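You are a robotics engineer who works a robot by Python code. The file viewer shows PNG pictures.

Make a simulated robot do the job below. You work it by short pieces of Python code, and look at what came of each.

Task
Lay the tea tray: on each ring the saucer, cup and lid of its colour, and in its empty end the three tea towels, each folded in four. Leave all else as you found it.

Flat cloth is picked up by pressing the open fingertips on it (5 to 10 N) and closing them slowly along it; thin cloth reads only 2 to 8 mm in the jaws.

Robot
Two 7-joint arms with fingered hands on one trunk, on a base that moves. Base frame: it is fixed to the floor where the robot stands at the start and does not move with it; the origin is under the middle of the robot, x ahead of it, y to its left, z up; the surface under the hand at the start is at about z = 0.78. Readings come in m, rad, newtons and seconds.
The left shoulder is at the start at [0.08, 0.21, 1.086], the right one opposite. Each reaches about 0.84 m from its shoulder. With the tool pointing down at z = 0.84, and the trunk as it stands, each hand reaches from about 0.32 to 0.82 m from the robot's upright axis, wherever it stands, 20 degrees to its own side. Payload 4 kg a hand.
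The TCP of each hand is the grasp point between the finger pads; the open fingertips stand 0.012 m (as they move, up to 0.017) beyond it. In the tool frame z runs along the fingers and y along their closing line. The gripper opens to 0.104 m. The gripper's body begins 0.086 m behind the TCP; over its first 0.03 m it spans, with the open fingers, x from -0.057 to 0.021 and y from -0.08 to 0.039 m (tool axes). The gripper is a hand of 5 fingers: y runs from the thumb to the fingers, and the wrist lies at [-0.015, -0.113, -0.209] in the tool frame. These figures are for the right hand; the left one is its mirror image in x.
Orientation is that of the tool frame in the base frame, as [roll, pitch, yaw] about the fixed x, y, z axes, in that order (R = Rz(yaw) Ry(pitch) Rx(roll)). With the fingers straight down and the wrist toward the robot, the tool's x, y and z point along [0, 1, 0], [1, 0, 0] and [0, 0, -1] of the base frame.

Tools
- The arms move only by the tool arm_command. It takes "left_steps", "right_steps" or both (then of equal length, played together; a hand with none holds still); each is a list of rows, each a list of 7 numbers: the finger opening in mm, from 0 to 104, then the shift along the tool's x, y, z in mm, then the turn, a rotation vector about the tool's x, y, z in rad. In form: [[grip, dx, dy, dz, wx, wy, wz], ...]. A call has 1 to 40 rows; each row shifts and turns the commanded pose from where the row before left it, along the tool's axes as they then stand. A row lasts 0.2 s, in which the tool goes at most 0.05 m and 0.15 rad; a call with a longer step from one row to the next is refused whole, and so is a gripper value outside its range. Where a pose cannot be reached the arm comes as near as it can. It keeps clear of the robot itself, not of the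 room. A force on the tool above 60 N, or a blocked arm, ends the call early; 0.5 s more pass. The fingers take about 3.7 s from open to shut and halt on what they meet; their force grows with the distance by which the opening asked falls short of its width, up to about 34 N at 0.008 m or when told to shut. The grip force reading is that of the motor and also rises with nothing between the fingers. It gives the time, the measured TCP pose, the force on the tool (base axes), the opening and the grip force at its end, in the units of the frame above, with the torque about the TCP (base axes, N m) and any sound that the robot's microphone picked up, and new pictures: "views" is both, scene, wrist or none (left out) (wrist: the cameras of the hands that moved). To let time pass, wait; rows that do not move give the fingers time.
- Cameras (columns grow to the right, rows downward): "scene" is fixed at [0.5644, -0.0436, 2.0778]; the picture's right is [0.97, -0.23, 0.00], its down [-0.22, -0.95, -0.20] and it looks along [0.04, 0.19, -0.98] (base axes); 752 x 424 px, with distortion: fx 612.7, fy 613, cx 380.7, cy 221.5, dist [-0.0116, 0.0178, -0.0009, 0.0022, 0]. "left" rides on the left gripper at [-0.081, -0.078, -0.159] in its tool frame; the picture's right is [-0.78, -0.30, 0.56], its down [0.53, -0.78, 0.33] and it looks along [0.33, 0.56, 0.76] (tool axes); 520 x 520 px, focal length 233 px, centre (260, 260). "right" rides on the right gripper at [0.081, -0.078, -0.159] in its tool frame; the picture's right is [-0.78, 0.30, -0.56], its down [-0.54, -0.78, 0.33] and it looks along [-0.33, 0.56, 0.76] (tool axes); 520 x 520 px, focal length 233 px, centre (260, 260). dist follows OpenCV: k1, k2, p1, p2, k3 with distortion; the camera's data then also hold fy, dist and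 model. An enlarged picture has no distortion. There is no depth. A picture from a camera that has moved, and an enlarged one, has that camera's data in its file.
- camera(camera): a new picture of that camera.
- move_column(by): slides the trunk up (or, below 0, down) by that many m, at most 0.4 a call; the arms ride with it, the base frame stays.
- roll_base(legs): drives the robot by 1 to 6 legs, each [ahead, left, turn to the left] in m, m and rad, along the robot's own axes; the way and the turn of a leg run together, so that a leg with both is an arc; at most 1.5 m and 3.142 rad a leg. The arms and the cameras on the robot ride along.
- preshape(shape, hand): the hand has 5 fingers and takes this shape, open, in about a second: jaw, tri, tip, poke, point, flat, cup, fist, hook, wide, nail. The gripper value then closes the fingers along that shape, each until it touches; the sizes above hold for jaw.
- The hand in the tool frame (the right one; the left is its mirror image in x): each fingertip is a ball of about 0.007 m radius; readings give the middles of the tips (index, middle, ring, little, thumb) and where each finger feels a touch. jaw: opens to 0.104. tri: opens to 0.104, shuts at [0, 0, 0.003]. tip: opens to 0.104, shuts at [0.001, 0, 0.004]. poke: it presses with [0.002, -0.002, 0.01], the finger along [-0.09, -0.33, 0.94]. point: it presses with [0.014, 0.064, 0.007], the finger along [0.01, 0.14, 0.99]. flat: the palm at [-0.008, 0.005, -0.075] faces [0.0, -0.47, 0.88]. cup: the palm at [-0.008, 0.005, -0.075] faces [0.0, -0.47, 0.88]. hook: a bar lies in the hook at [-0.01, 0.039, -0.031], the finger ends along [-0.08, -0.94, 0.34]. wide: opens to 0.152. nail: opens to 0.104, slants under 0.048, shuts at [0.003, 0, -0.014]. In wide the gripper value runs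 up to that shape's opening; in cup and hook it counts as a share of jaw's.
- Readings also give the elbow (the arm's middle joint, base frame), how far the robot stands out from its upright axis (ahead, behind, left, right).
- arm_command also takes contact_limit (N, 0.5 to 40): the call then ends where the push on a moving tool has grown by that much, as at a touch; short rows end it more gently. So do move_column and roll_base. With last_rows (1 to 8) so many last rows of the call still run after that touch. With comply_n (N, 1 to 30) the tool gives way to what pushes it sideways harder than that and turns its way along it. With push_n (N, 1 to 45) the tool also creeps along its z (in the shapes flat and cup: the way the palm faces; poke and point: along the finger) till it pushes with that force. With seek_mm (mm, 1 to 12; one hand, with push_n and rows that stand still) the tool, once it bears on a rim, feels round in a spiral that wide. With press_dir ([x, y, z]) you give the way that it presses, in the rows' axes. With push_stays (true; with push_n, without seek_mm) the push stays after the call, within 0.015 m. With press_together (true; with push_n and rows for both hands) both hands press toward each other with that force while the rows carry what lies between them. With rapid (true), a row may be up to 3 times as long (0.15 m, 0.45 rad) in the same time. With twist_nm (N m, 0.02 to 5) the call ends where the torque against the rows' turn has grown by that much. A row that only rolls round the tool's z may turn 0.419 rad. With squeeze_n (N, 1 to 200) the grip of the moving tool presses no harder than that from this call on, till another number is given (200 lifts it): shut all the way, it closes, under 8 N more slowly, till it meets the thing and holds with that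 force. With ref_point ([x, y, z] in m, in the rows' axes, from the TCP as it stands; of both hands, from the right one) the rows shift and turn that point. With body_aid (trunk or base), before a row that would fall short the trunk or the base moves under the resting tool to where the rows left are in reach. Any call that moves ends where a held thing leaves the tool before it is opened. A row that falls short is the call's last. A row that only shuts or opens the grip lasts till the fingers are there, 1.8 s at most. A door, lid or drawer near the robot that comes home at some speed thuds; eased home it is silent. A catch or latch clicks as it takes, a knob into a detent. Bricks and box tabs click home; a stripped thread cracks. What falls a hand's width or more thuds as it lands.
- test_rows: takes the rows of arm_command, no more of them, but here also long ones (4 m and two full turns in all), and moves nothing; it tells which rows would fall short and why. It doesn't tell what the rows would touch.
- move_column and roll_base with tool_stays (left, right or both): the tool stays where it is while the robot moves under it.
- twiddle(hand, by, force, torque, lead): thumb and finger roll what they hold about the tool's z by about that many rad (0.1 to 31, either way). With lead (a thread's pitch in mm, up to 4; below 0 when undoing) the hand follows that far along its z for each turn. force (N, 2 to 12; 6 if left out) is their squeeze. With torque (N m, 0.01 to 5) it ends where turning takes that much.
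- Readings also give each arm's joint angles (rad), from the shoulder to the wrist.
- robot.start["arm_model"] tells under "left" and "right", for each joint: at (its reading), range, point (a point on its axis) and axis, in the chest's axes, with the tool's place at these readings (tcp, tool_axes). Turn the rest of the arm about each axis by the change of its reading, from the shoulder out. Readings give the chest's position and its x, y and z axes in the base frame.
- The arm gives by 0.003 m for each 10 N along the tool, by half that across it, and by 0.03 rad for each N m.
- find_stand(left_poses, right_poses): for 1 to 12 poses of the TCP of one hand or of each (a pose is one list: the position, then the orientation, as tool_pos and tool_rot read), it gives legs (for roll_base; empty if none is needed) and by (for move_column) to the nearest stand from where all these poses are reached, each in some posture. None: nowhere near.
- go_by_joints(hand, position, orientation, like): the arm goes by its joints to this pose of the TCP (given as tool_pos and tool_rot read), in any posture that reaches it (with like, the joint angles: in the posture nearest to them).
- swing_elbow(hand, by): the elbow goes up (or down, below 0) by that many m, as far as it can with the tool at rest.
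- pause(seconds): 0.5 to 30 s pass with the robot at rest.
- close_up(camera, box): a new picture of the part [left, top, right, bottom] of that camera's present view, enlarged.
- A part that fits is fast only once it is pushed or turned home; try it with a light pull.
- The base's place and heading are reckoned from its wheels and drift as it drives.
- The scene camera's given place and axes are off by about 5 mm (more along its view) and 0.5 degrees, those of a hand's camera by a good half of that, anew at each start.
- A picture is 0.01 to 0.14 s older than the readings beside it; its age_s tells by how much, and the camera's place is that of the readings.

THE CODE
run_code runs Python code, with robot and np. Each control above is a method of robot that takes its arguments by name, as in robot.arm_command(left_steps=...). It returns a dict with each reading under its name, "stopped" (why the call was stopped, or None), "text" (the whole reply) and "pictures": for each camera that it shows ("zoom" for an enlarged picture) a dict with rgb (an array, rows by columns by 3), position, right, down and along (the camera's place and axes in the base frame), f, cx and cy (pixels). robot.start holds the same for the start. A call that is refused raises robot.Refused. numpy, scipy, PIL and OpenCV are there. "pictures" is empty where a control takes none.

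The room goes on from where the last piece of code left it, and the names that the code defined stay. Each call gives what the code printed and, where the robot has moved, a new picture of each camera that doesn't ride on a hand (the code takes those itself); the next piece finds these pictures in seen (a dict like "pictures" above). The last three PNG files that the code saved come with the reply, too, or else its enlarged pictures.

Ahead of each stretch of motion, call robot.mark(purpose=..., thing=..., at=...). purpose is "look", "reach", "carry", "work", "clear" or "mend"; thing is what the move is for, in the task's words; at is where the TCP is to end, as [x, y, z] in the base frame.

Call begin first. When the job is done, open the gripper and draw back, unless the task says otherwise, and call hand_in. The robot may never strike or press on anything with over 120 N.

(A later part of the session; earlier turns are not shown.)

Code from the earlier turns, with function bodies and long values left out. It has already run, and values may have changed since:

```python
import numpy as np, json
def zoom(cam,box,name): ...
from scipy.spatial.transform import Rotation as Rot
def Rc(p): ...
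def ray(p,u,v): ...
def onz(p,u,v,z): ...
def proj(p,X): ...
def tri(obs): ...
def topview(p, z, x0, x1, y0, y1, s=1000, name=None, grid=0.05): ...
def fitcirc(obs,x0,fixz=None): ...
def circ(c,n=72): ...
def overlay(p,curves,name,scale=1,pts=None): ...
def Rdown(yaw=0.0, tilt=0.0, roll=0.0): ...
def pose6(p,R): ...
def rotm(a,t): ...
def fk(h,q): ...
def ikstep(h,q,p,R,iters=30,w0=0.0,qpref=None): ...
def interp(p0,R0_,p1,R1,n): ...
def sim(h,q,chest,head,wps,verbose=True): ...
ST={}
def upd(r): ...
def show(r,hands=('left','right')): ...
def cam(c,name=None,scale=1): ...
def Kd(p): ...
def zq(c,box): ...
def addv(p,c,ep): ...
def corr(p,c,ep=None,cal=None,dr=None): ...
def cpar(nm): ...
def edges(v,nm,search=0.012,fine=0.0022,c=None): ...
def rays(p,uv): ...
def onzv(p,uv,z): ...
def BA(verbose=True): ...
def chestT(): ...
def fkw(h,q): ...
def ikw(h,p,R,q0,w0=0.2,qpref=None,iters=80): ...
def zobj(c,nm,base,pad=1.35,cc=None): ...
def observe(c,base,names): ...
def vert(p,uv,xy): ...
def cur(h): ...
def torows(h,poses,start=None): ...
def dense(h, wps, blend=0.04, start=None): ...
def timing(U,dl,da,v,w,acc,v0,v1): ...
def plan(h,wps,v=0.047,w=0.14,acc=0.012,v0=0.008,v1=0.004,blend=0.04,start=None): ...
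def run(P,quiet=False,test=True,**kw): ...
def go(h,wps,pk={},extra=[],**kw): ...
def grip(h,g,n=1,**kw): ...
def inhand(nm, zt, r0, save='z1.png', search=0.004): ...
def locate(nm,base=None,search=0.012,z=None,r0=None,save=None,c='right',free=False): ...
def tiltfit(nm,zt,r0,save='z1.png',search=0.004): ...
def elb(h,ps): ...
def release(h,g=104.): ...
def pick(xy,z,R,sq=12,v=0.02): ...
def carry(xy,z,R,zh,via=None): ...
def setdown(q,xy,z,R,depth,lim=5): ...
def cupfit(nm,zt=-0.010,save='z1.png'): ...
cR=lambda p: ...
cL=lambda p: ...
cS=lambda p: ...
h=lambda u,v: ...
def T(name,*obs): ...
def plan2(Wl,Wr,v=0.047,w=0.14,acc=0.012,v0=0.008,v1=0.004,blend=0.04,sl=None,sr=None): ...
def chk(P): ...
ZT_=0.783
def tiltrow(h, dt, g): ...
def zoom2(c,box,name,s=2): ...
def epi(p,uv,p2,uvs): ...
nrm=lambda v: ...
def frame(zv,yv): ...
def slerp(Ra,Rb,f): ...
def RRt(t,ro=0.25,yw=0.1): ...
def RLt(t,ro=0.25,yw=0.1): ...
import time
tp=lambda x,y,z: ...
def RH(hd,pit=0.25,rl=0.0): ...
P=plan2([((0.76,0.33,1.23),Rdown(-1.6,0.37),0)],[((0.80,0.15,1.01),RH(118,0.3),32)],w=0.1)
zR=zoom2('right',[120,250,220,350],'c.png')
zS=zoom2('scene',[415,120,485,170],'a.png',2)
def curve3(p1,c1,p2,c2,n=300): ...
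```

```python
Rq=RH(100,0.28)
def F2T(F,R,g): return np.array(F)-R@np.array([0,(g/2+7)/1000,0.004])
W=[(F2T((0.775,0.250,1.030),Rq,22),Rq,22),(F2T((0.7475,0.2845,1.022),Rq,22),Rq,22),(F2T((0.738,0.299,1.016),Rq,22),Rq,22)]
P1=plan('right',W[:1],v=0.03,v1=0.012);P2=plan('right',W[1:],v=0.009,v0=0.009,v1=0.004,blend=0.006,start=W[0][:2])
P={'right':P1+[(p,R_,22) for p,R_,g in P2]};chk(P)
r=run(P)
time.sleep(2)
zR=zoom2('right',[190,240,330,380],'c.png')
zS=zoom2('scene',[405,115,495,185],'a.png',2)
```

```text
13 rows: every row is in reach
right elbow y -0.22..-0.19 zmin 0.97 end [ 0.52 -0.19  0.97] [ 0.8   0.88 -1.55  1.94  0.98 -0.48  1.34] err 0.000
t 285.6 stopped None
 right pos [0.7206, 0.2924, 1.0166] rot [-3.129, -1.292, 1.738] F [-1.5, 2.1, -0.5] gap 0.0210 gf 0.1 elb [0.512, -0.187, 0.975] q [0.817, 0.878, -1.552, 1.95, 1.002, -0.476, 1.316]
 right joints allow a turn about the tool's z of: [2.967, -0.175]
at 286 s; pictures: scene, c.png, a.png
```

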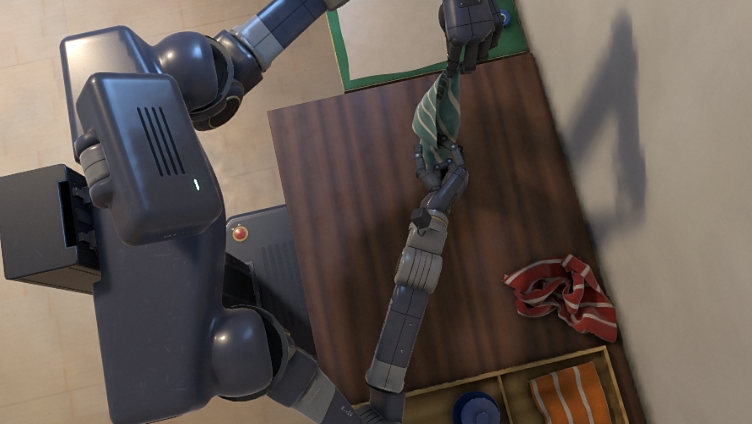

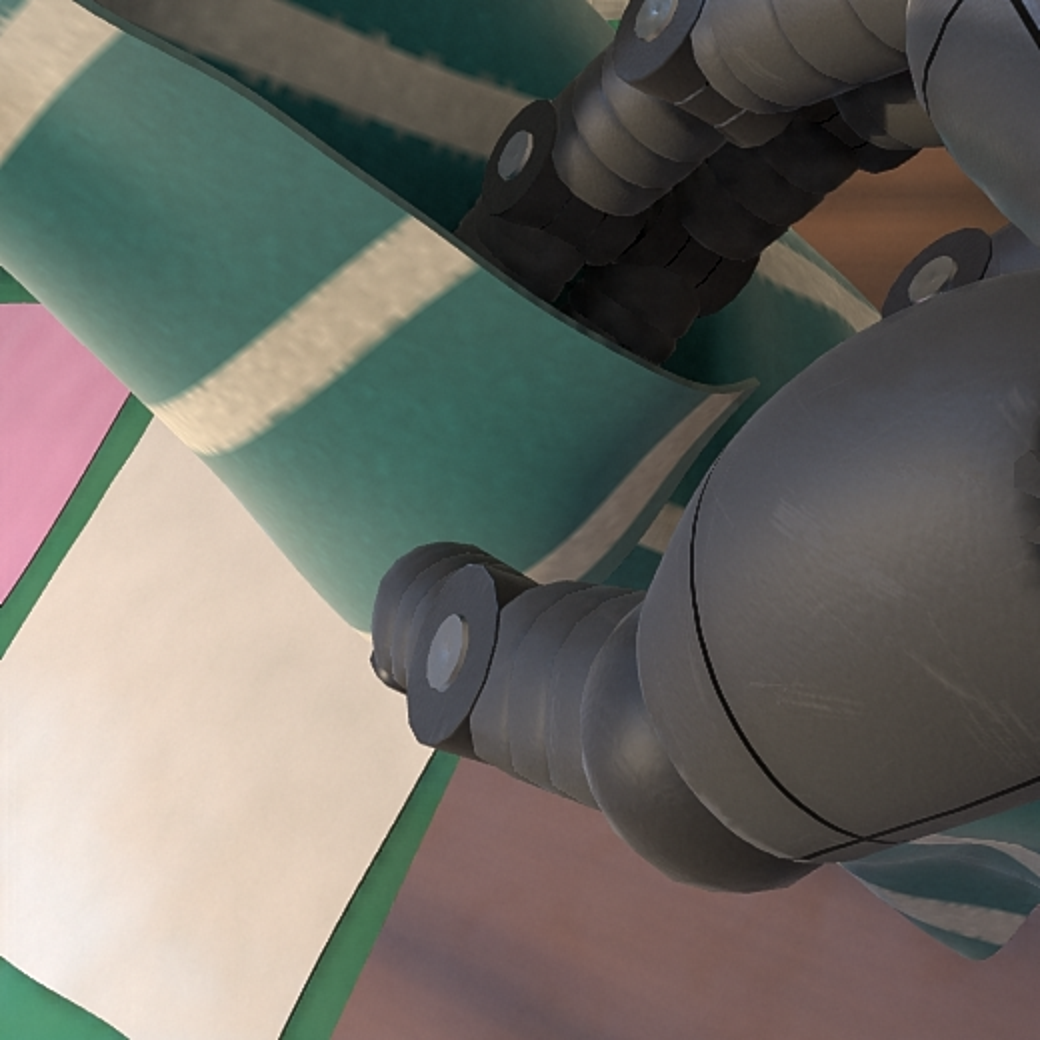

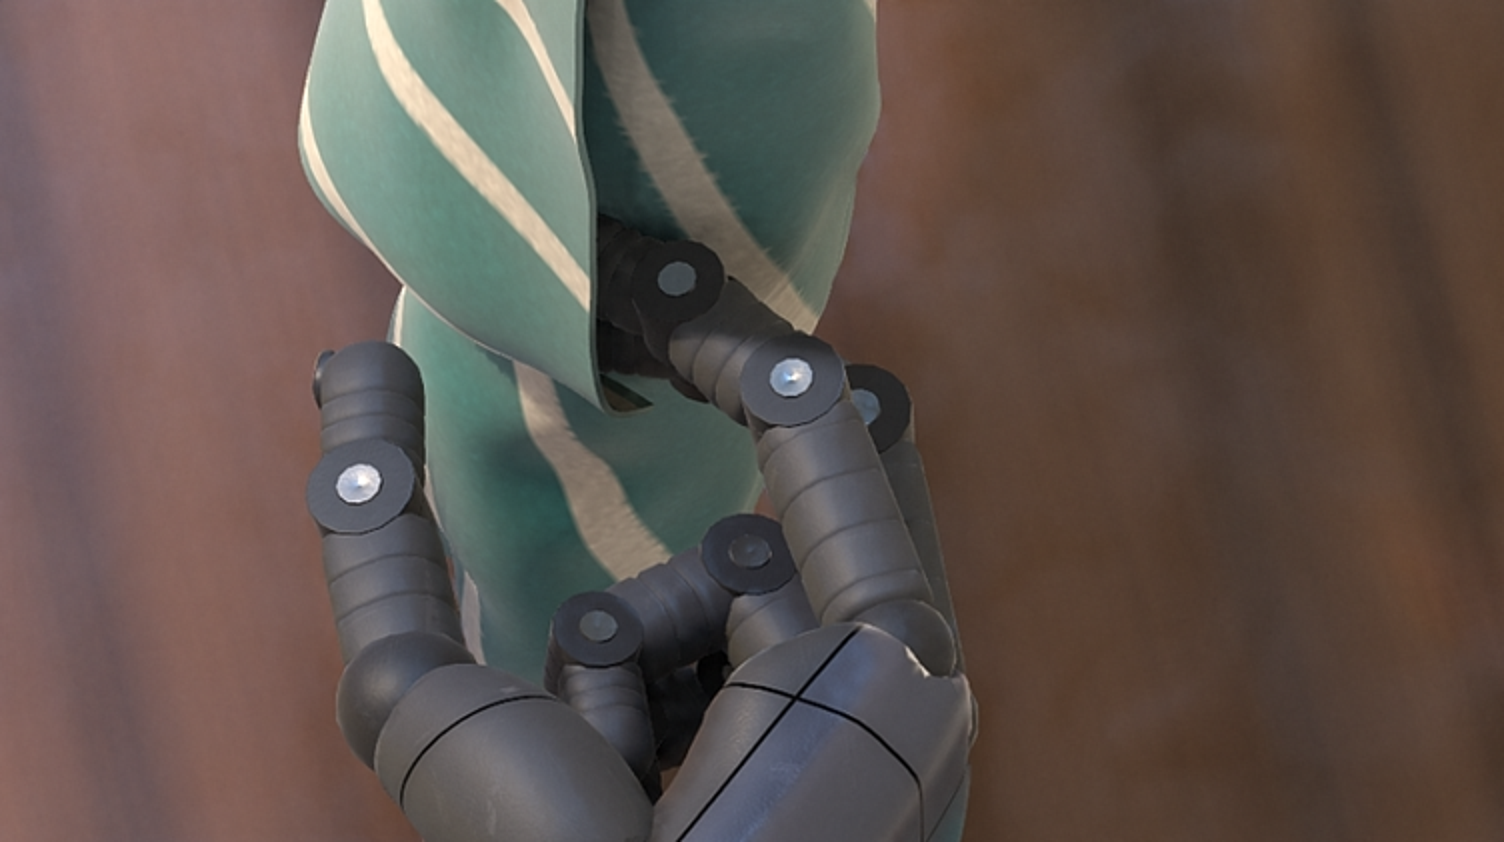

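```python
p,Rt=cur('right')
B2=T('corner',(zR,h(758,381)),(zS,h(652,406)))
e5a=T('s5 top',(zR,h(412,215)),(zS,h(592,278)))
e5b=T('s5 bot',(zR,h(480,265)),(zS,h(592,315)))
e6=T('s6 top',(zR,h(708,395)),(zS,h(608,410)))
c6=curve3(zR,[(650,455),(590,520),(530,572)],zS,[(605,410),(520,355),(430,310),(370,245),(320,170)])
c5=curve3(zR,[(400,325),(300,400),(215,453)],zS,[(590,315),(500,225),(440,160),(380,75),(362,0)])
for nm,X in dict(B2=B2,e5a=e5a,e5b=e5b,e6=e6,c60=c6[0],c61=c6[1],c62=c6[2],c50=c5[0],c51=c5[1]).items():print(nm,(Rt.T@(X-p)).round(4))
print(ST['right_fingertips'])
```

```text
corner [0.7476 0.2851 0.9864] [0.0008, 0.0008]
s5 top [0.7347 0.2904 1.0399] [0.0007, 0.0007]
s5 bot [0.7347 0.2877 1.0308] [0.0006, 0.0006]
s6 top [0.7397 0.283  0.9959] [0.0012, 0.0012]
(650, 455) [564. 384.] [0.7336 0.2902 0.9927] 0.0000
(590, 520) [500. 345.] [0.7262 0.3002 0.9876] 0.0001
(530, 572) [440. 315.] [0.7185 0.3075 0.9862] 0.0000
(400, 325) [536. 261.] [0.7285 0.2988 1.0283] 0.0000
(300, 400) [452. 173.] [0.7204 0.3171 1.0229] 0.0000
(215, 453) [379.  71.] [0.7144 0.3377 1.0166] 0.0000
B2 [-0.0322  0.0254 -0.0033]
e5a [ 0.0213  0.0134 -0.0108]
e5b [ 0.0117  0.013  -0.0108]
e6 [-0.0234  0.0171 -0.0065]
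c60 [-0.0242  0.0125  0.0023]
c61 [-0.0261  0.007   0.0144]
c62 [-0.025   0.0007  0.023 ]
c50 [0.0126 0.0089 0.0015]
c51 [0.0128 0.0042 0.0216]
[[0.009, 0.0171, 0.0045], [-0.0081, 0.0176, 0.0038], [-0.025, -0.0072, -0.0554], [-0.0365, -0.0074, -0.062], [-0.0004, -0.0188, 0.0031]]
at 286 s; pictures: none, as the robot has not moved
```

```python
r=go('right',[(p+Rt@np.array([-0.023,-0.001,0.007]),Rt,13)],pk=dict(v=0.007,acc=0.004,v0=0.005,v1=0.003),quiet=True)
zR=zoom2('right',[190,240,330,380],'b.png')
r=grip('right',0,squeeze_n=20)
zR=zoom2('right',[190,240,330,380],'c.png')
zS=zoom2('scene',[405,115,495,185],'a.png',2)
```

```text
t 289.2 stopped None
 right pos [0.7191, 0.2926, 0.9932] rot [-3.129, -1.292, 1.739] F [-1.5, 2.8, -0.9] gap 0.0000 gf 10.8 elb [0.502, -0.1871, 0.968] q [0.85, 0.843, -1.621, 1.92, 1.011, -0.419, 1.251]
 left_mean force: [1.13, 1.0, -0.14]
 right_mean force: [-1.6, 2.66, -1.34]
 right joints allow a turn about the tool's z of: [2.967, -4.887]
 tips [[0.009, 0.001, 0.0041], [-0.0083, 0.0034, 0.0065], [-0.025, -0.0072, -0.0554], [-0.0365, -0.0074, -0.062], [-0.0008, -0.0094, 0.005]]
at 290 s; pictures: scene, b.png, c.png, a.png
```

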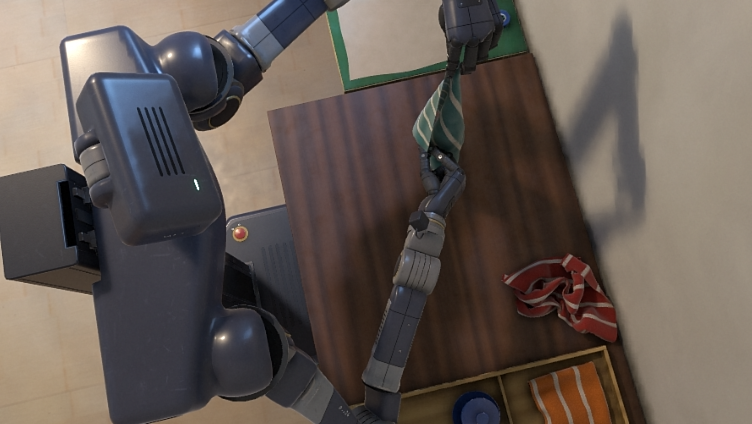

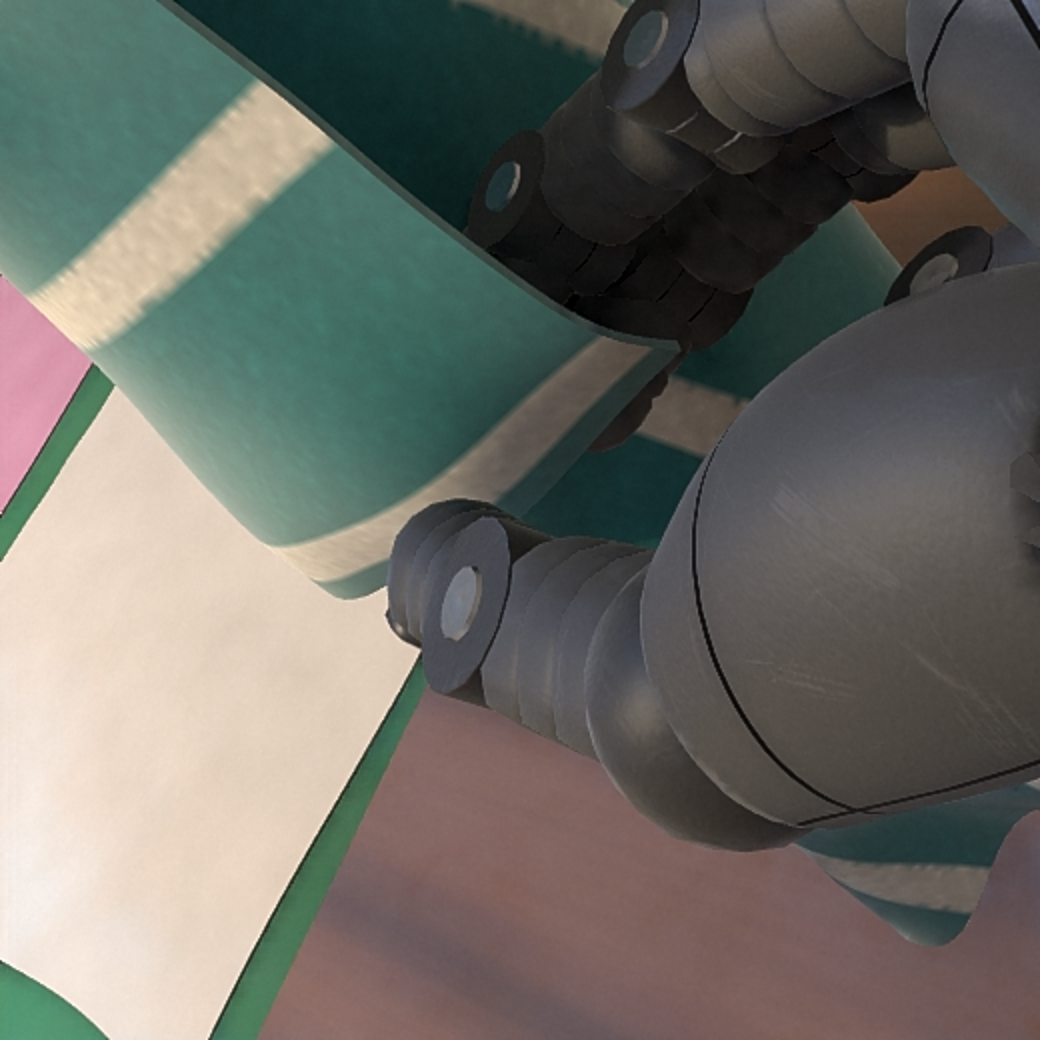

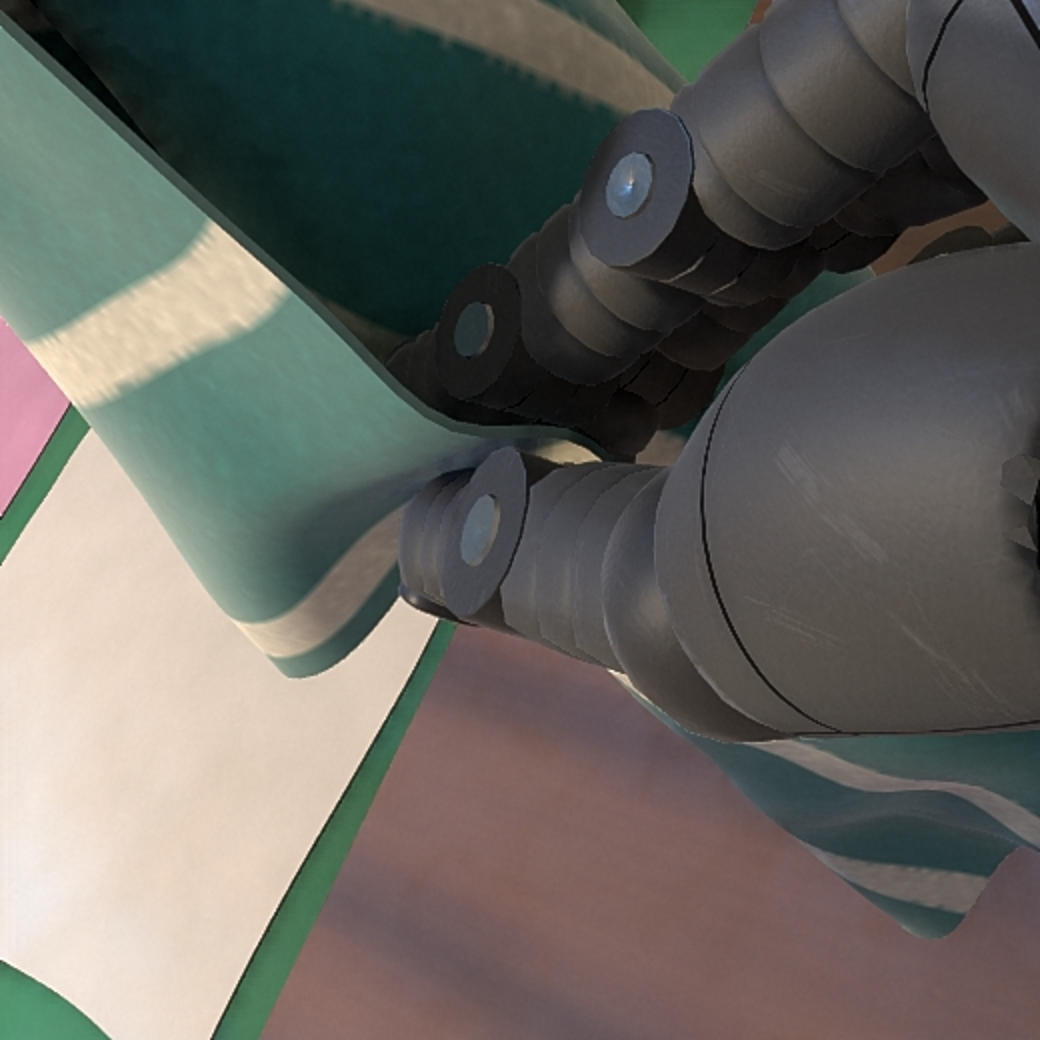

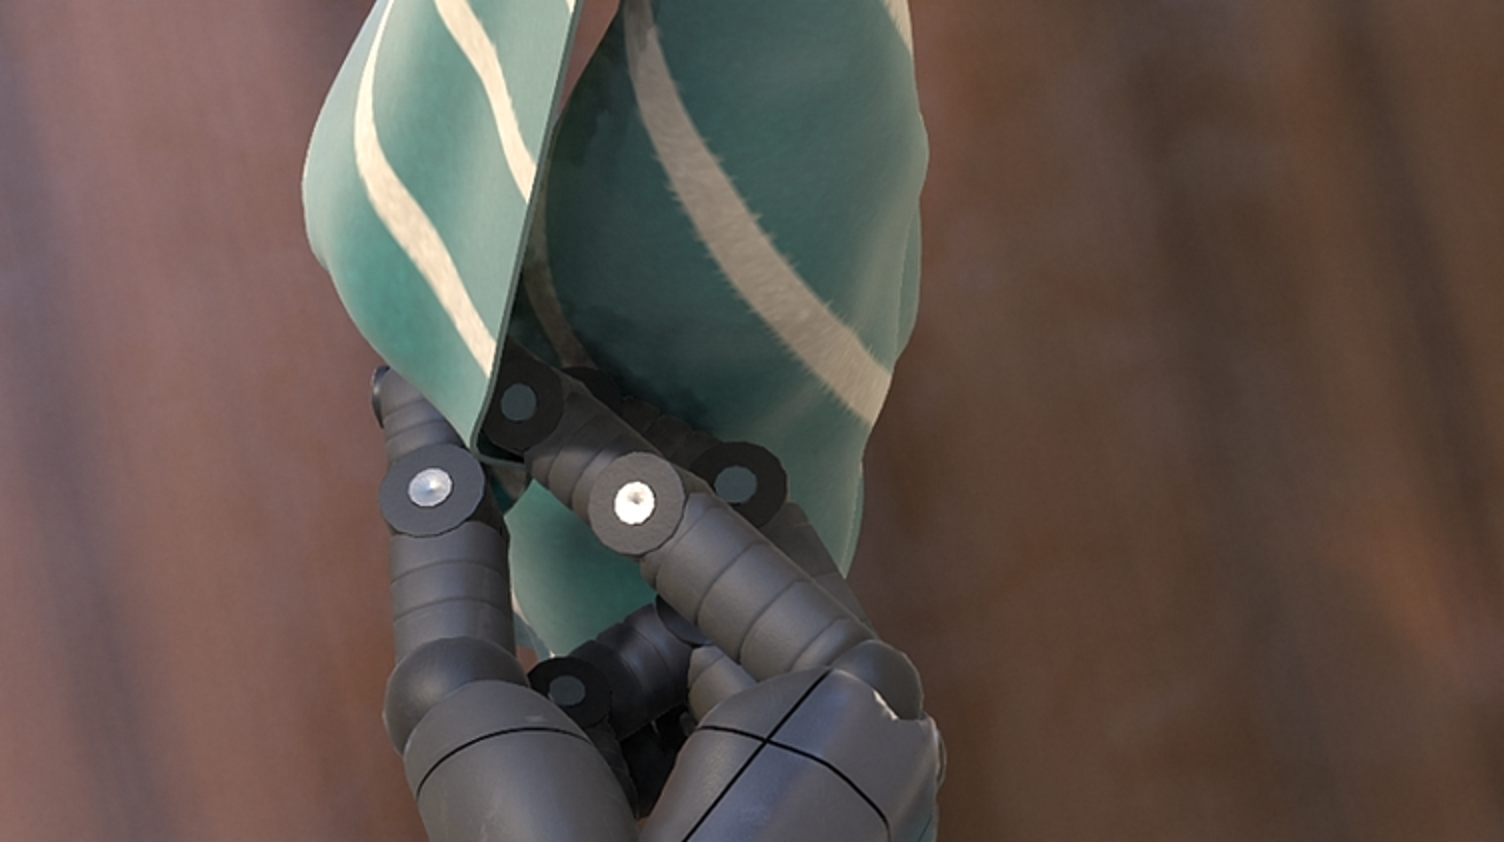

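```python
def spread(Me,Le,RLe,RRe,n=20,bump=0.035,slack=0.012):
    pl,Rl=cur('left');pr,Rr=cur('right');M0=(pl+pr)/2;d0=pl-pr;L0=np.linalg.norm(d0);d0/=L0;d1=np.array([0,1.,0])
    ax=np.cross(d0,d1);an=np.arcsin(np.linalg.norm(ax)) if d0@d1>0 else np.pi-np.arcsin(np.linalg.norm(ax));ax=nrm(ax)
    P={'left':[],'right':[]}
    for i in range(1,n+1):
        t=i/n;s=0.35*t+0.65*(3*t*t-2*t**3)
        d=Rot.from_rotvec(ax*an*s).apply(d0);M=M0+(np.array(Me)-M0)*s+[0,0,bump*np.sin(np.pi*s)]
        L=L0+(Le-L0)*s-slack*np.sin(np.pi*s)**0.7
        P['left'].append((M+d*L/2,slerp(Rl,RLe,s),0));P['right'].append((M-d*L/2,slerp(Rr,RRe,s),0))
    print('L0',L0);return P
P=spread((0.84,0.22,1.135),0.239,RLt(0.25),RRt(0.25),n=18);chk(P)
for hh in P:
    rw=np.array(torows(hh,P[hh]));print(np.linalg.norm(rw[:,1:4],axis=1).max(),np.linalg.norm(rw[:,4:],axis=1).max())
print(robot.pause(seconds=0.5)['right_grasp_force'] if False else '')
```

```text
L0 0.24342171226084167
18 rows: every row is in reach
left elbow y 0.58..0.64 zmin 1.12 end [0.57 0.63 1.12] [ 0.77  1.46 -0.95  1.77  1.1  -1.4   0.8 ] err 0.000
right elbow y -0.25..-0.19 zmin 0.97 end [ 0.55 -0.24  1.22] [ 0.84  1.79 -1.24  1.78  1.28 -1.11  1.03] err 0.000
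14.21056776436837 0.106105367349891
21.445471501089184 0.07940137992564911
at 291 s; pictures: scene
```

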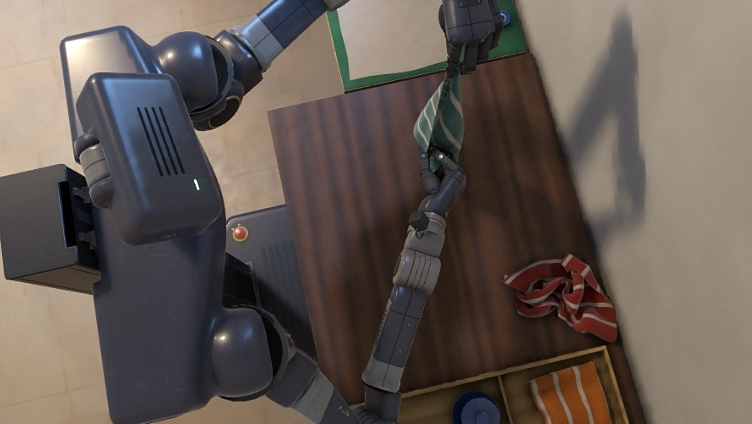

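```python
robot.mark(purpose='work',thing='teal tea towel (spread between both hands)',at=[0.84,0.10,1.135])
r=run(P,squeeze_n=22)
time.sleep(3)
R=cam('right','r.png',2);L=cam('left','l.png',2)
zS=zoom2('scene',[380,60,620,280],'a.png',1.6)
print(r['left_fingertips'],r['right_fingertips'])
```

```text
t 294.8 stopped None
 left pos [0.8403, 0.3397, 1.1352] rot [2.876, 0.239, 1.409] F [1.0, 0.2, 1.1] gap 0.0000 gf 21.6 elb [0.567, 0.633, 1.121] q [0.766, 1.463, -0.937, 1.785, 1.086, -1.408, 0.806]
 right pos [0.8395, 0.0994, 1.1351] rot [2.883, -0.242, 1.728] F [-0.5, 1.1, -0.6] gap 0.0000 gf 21.8 elb [0.554, -0.238, 1.212] q [0.838, 1.751, -1.194, 1.791, 1.248, -1.161, 1.025]
 left joints allow a turn about the tool's z of: [2.443, -1.571]
 right joints allow a turn about the tool's z of: [0.0, -2.618]
[[-0.011, 0.0039, 0.0046], [0.0104, -0.0093, -0.0024], [0.0248, -0.0039, -0.0653], [0.037, -0.0057, -0.0698], [-0.0028, -0.0024, 0.0026]] [[0.0093, 0.0022, 0.0043], [-0.0091, -0.0014, 0.0026], [-0.0254, -0.0037, -0.0639], [-0.0376, -0.0065, -0.0712], [0.0009, -0.0042, 0.0027]]
at 298 s; pictures: scene, r.png, l.png, a.png
```

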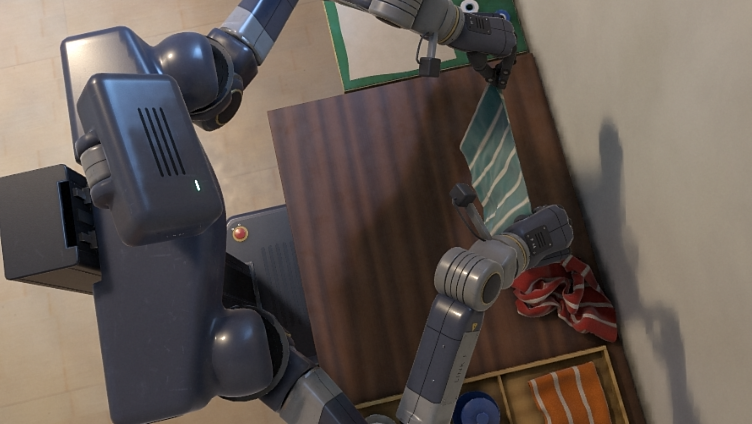

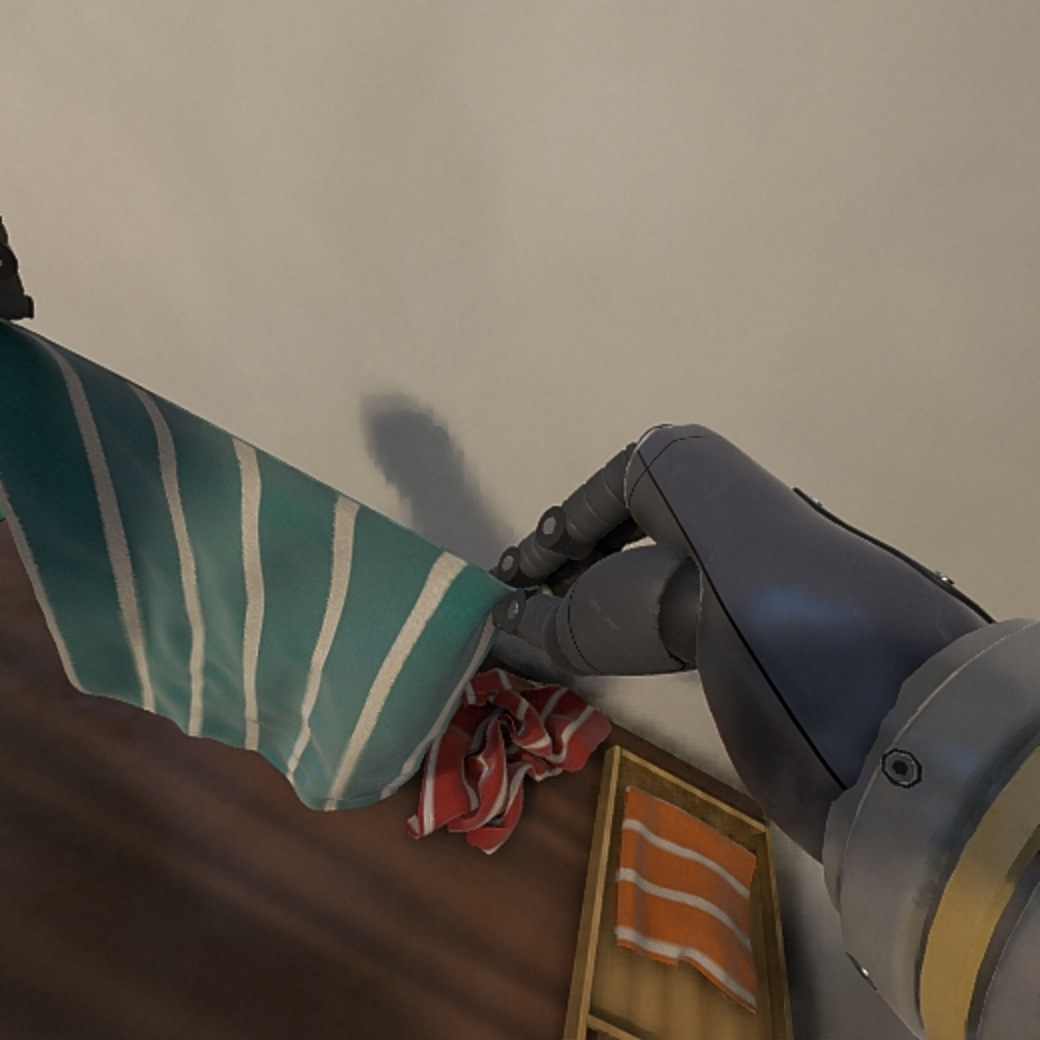

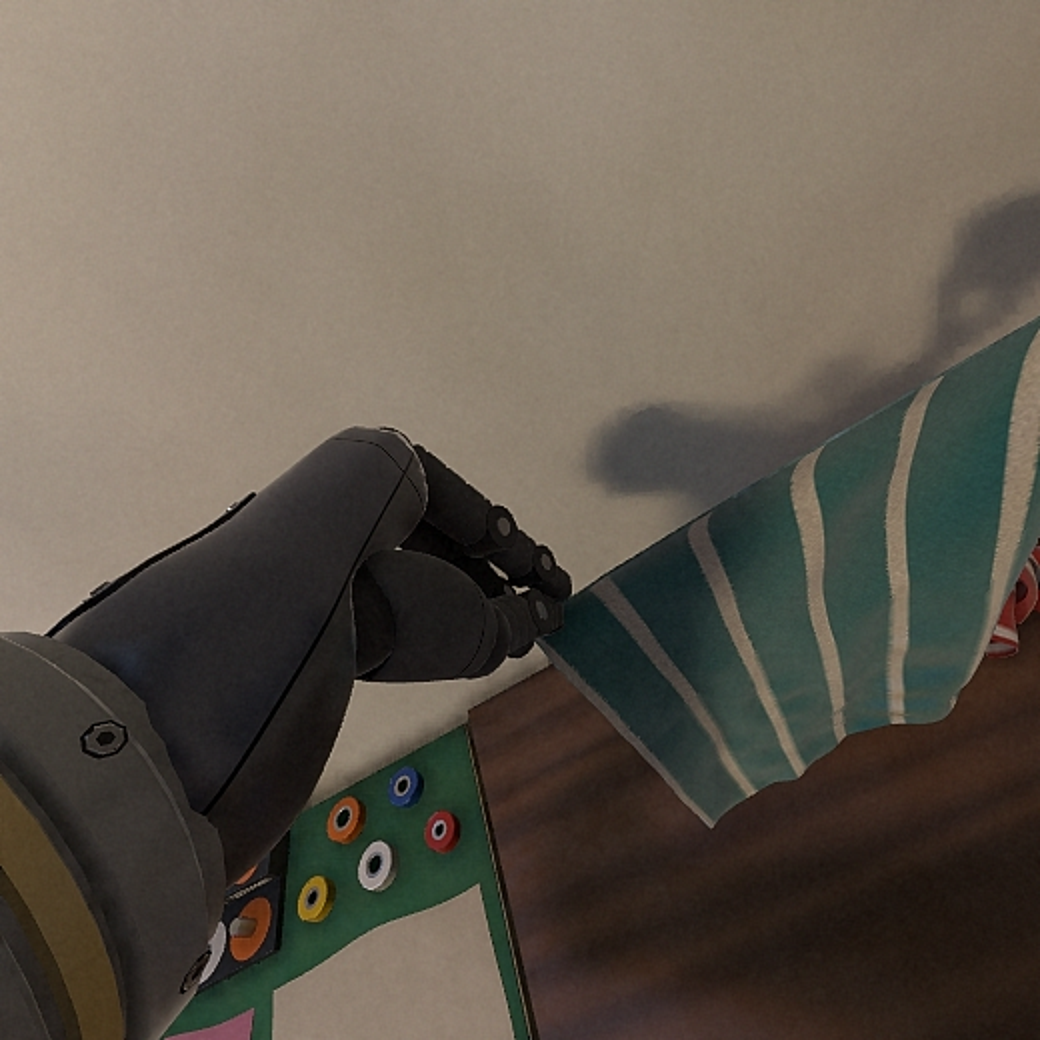

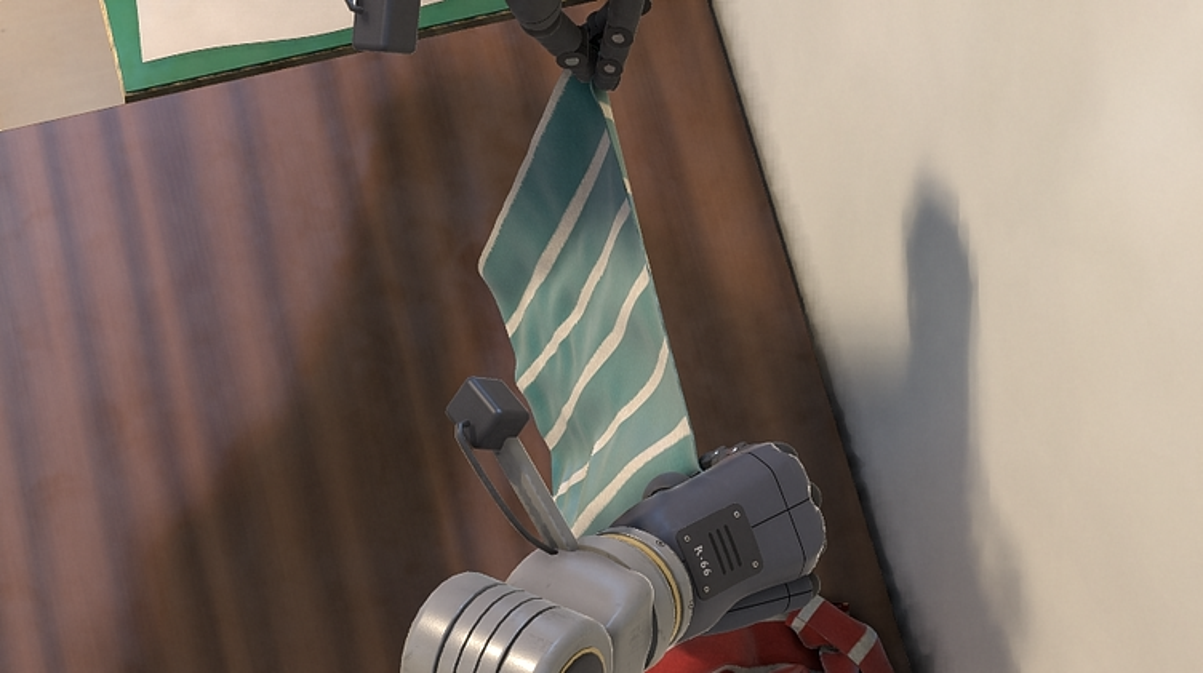

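```python
zR=zoom2('right',[20,270,250,470],'c.png')
zL=zoom2('left',[320,250,520,450],'b.png')
zP=zoom2('left',[230,270,310,350],'a.png')
```

```text
at 298 s; pictures: c.png, b.png, a.png
```

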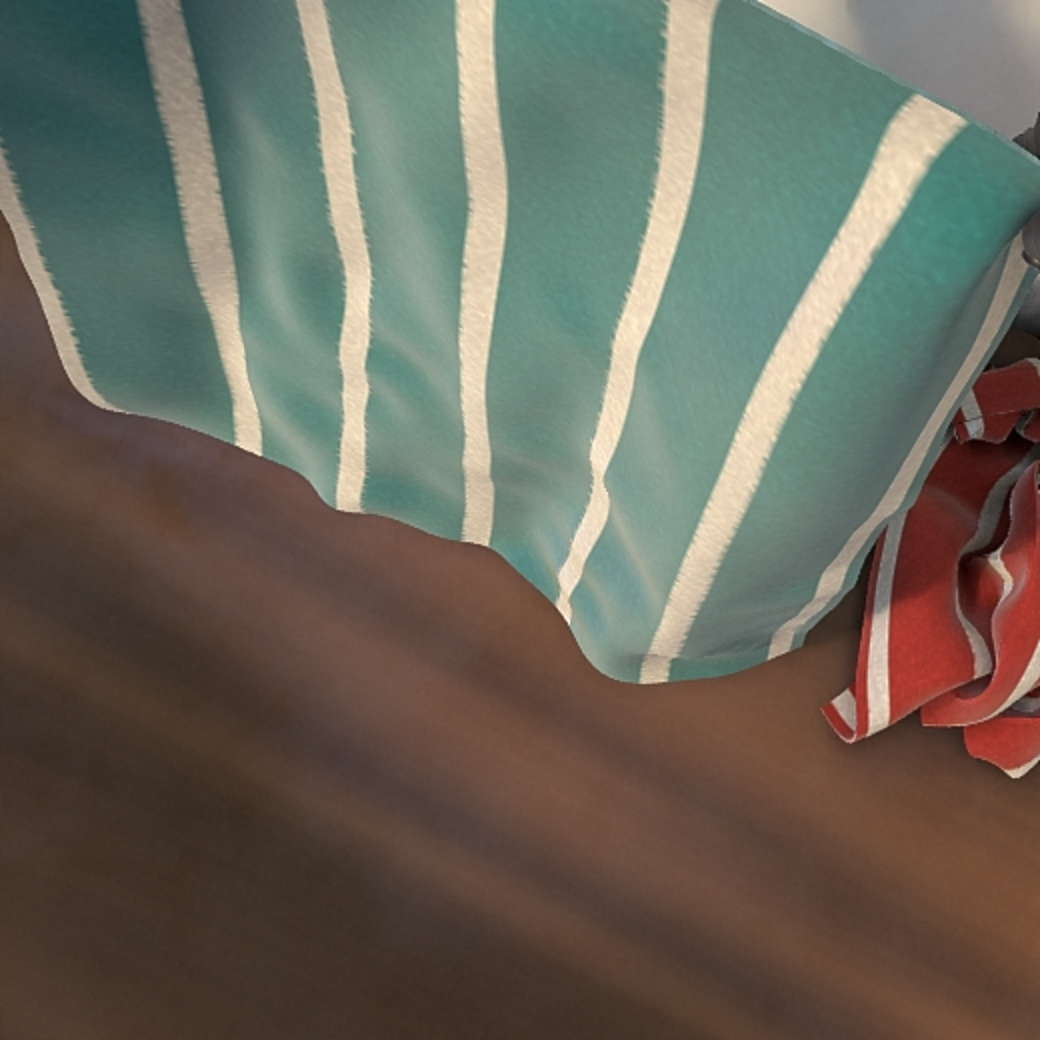

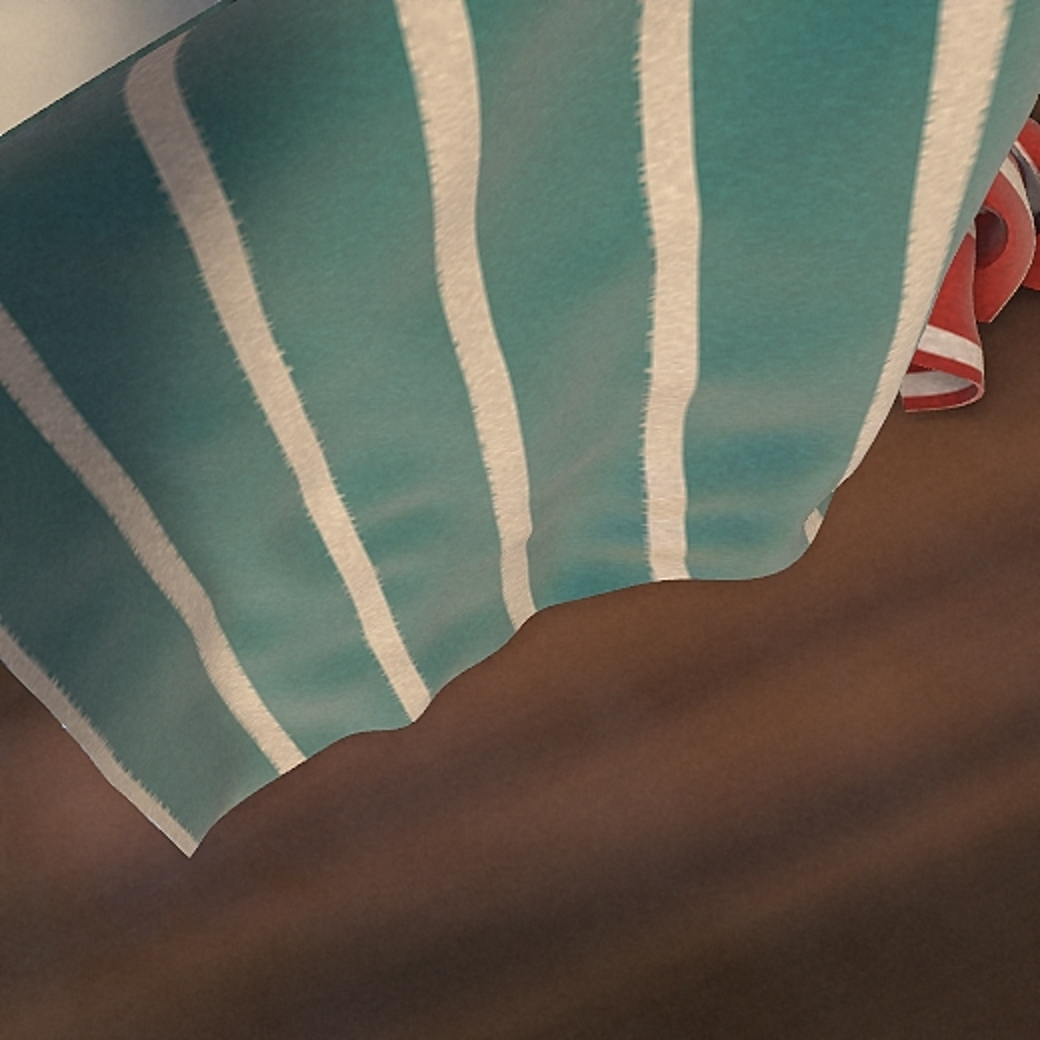

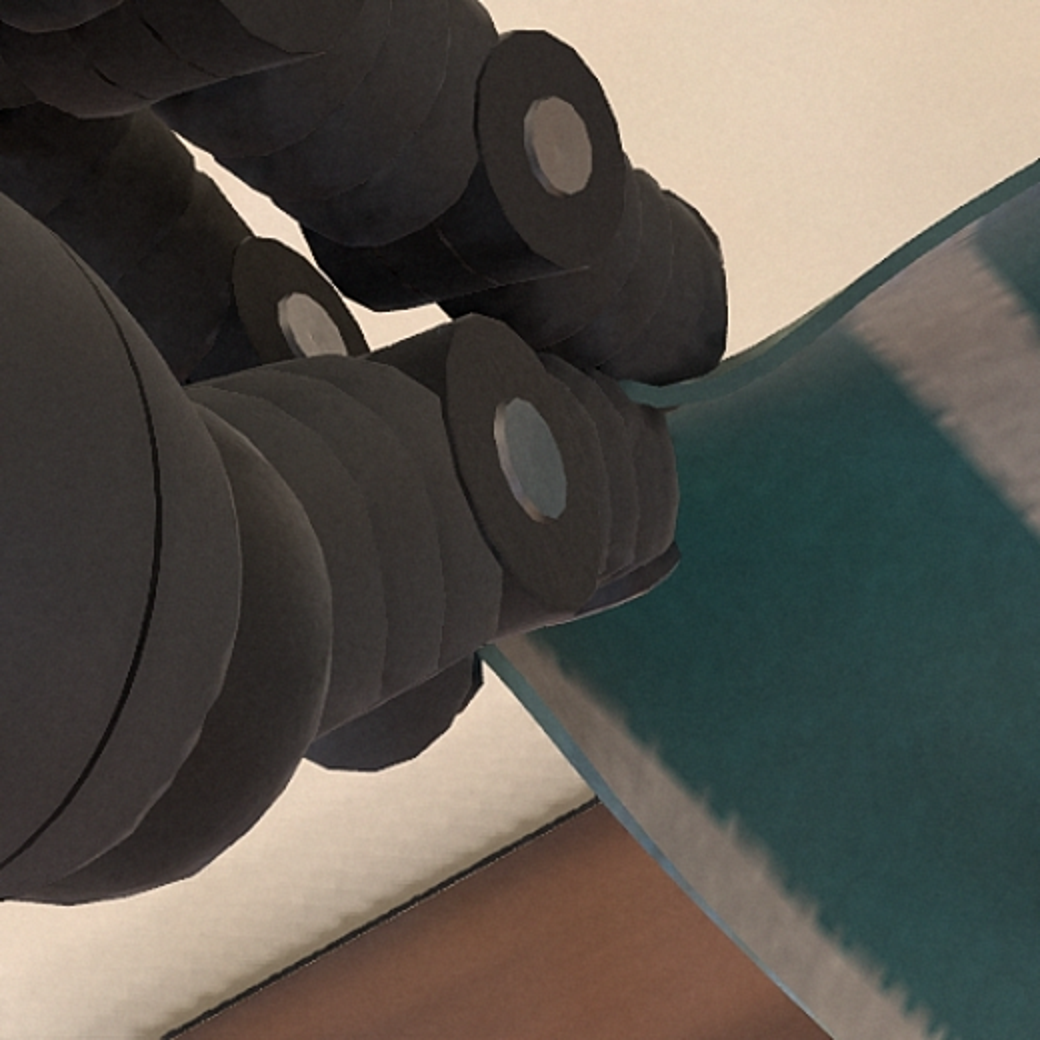

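```python
A1=T('A1',(zR,h(112,410)),(zL,h(190,857)))
for nm,a_,b_ in (('s1',(248,451),(292,767)),('s2',(348,511),(422,708)),('s3',(476,543),(527,620)),('s4',(564,612),(668,580)),('s5',(655,683),(812,528))):
    T(nm,(zR,h(*a_)),(zL,h(*b_)))
for z in (0.80,0.81,0.82):print(onz(zR,*h(805,645),z).round(4))
zS=zoom2('scene',[440,60,560,260],'a.png',2)
```

```text
A1 [0.8145 0.3265 0.8162] [0.0009, 0.0009]
s1 [0.824  0.2844 0.8086] [0.0003, 0.0003]
s2 [0.8205 0.241  0.8149] [0.0, 0.0]
s3 [0.8293 0.1976 0.813 ] [0.0005, 0.0005]
s4 [0.822  0.1566 0.8138] [0.0009, 0.0009]
s5 [0.8158 0.1148 0.8161] [0.0, 0.0]
[0.8526 0.069  0.8   ]
[0.8498 0.0702 0.81  ]
[0.847  0.0713 0.82  ]
at 298 s; pictures: a.png
```

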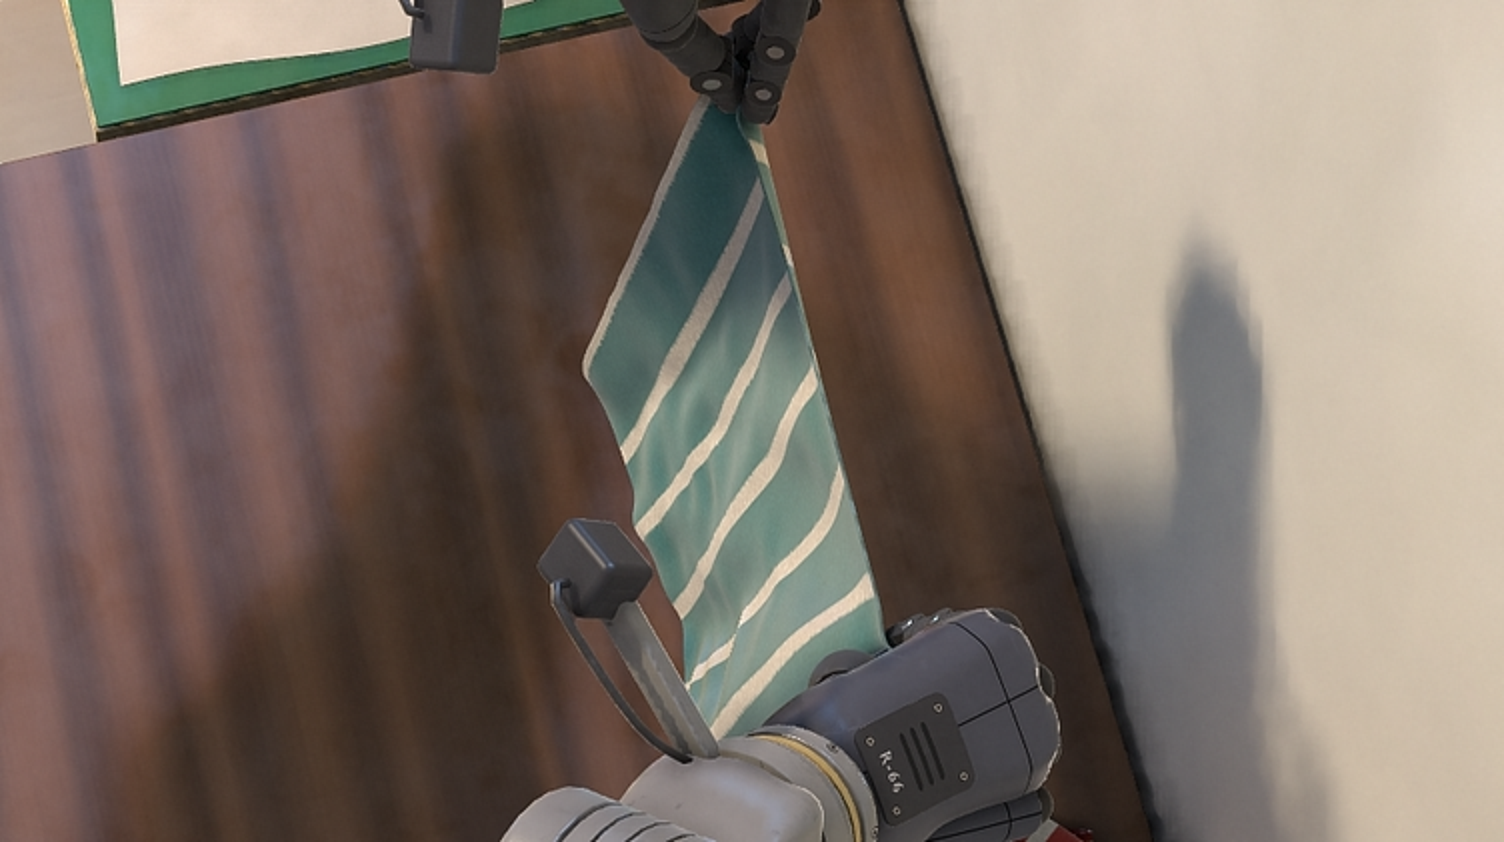

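```python
Rc_=corr(R,'right');Lc_=corr(L,'left')
for nm,a_,b_ in (('s1',(48,343),(600,579)),('s2',(138,388),(700,520)),('s3',(243,440),(808,452)),('s4',(347,497),(932,380))):
    T(nm,(Rc_,h(*a_)),(Lc_,h(*b_)))
T('s5',(zR,h(942,108)),(zS,h(869,586)))
```

```text
s1 [0.844  0.3078 1.1294] [0.0, 0.0]
s2 [0.8386 0.2629 1.1382] [0.0002, 0.0002]
s3 [0.837  0.2176 1.1437] [0.0, 0.0]
s4 [0.8332 0.1721 1.1489] [0.0002, 0.0002]
s5 [0.8283 0.1255 1.1543] [0.0004, 0.0004]
at 298 s; pictures: none, as the robot has not moved
```

```python
def two(x,hh,t,yc=0.222,w=0.238,dxr=0.0,dhr=-0.014,ro=0.25):
    return ((x,yc+w/2,ZT_+hh),RLt(t,ro),0),((x+dxr,yc-w/2,ZT_+hh+dhr),RRt(t,ro),0)
Ws=[two(0.835,0.334,0.25),two(0.78,0.313,0.2),two(0.625,0.158,-0.2)]
P=plan2([w[0] for w in Ws],[w[1] for w in Ws],v=0.02,acc=0.006,blend=0.015);chk(P)
robot.mark(purpose='work',thing='teal tea towel (lay the first half down)',at=[0.625,0.103,0.927])
r=run(P)
time.sleep(2)
R=cam('right','r.png',2);L=cam('left','l.png',2)
zS=zoom2('scene',[330,60,570,300],'a.png',1.6)
print(r['left_fingertips'],r['right_fingertips'])
```

```text
18 rows: every row is in reach
left elbow y 0.63..0.66 zmin 1.01 end [0.46 0.66 1.01] [ 1.14  1.05 -1.38  2.35  1.04 -1.62  1.02] err 0.000
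right elbow y -0.27..-0.24 zmin 1.14 end [ 0.52 -0.27  1.14] [ 0.99  1.47 -1.64  2.35  1.07 -1.26  1.43] err 0.000
t 303.2 stopped None
 left pos [0.6247, 0.3406, 0.9422] rot [-2.927, 0.244, 1.524] F [2.0, 1.9, -0.6] gap 0.0000 gf 22.0 elb [0.46, 0.657, 1.016] q [1.121, 1.065, -1.367, 2.353, 1.056, -1.634, 1.042]
 right pos [0.6248, 0.1029, 0.9267] rot [-2.935, -0.244, 1.626] F [0.5, 1.0, -0.3] gap 0.0000 gf 22.2 elb [0.513, -0.268, 1.134] q [1.004, 1.461, -1.641, 2.347, 1.066, -1.264, 1.405]
 left joints allow a turn about the tool's z of: [4.014, -1.92]
 right joints allow a turn about the tool's z of: [1.745, -4.189]
[[-0.0113, 0.005, 0.0052], [0.0104, -0.0093, -0.0024], [0.0248, -0.0039, -0.0653], [0.037, -0.0057, -0.0698], [-0.0038, -0.0032, 0.0032]] [[0.0092, 0.0036, 0.0042], [-0.0091, -0.0014, 0.0026], [-0.0254, -0.0037, -0.0639], [-0.0376, -0.0065, -0.0712], [0.0016, -0.0036, 0.0032]]
at 303 s; pictures: scene, r.png, l.png, a.png
```

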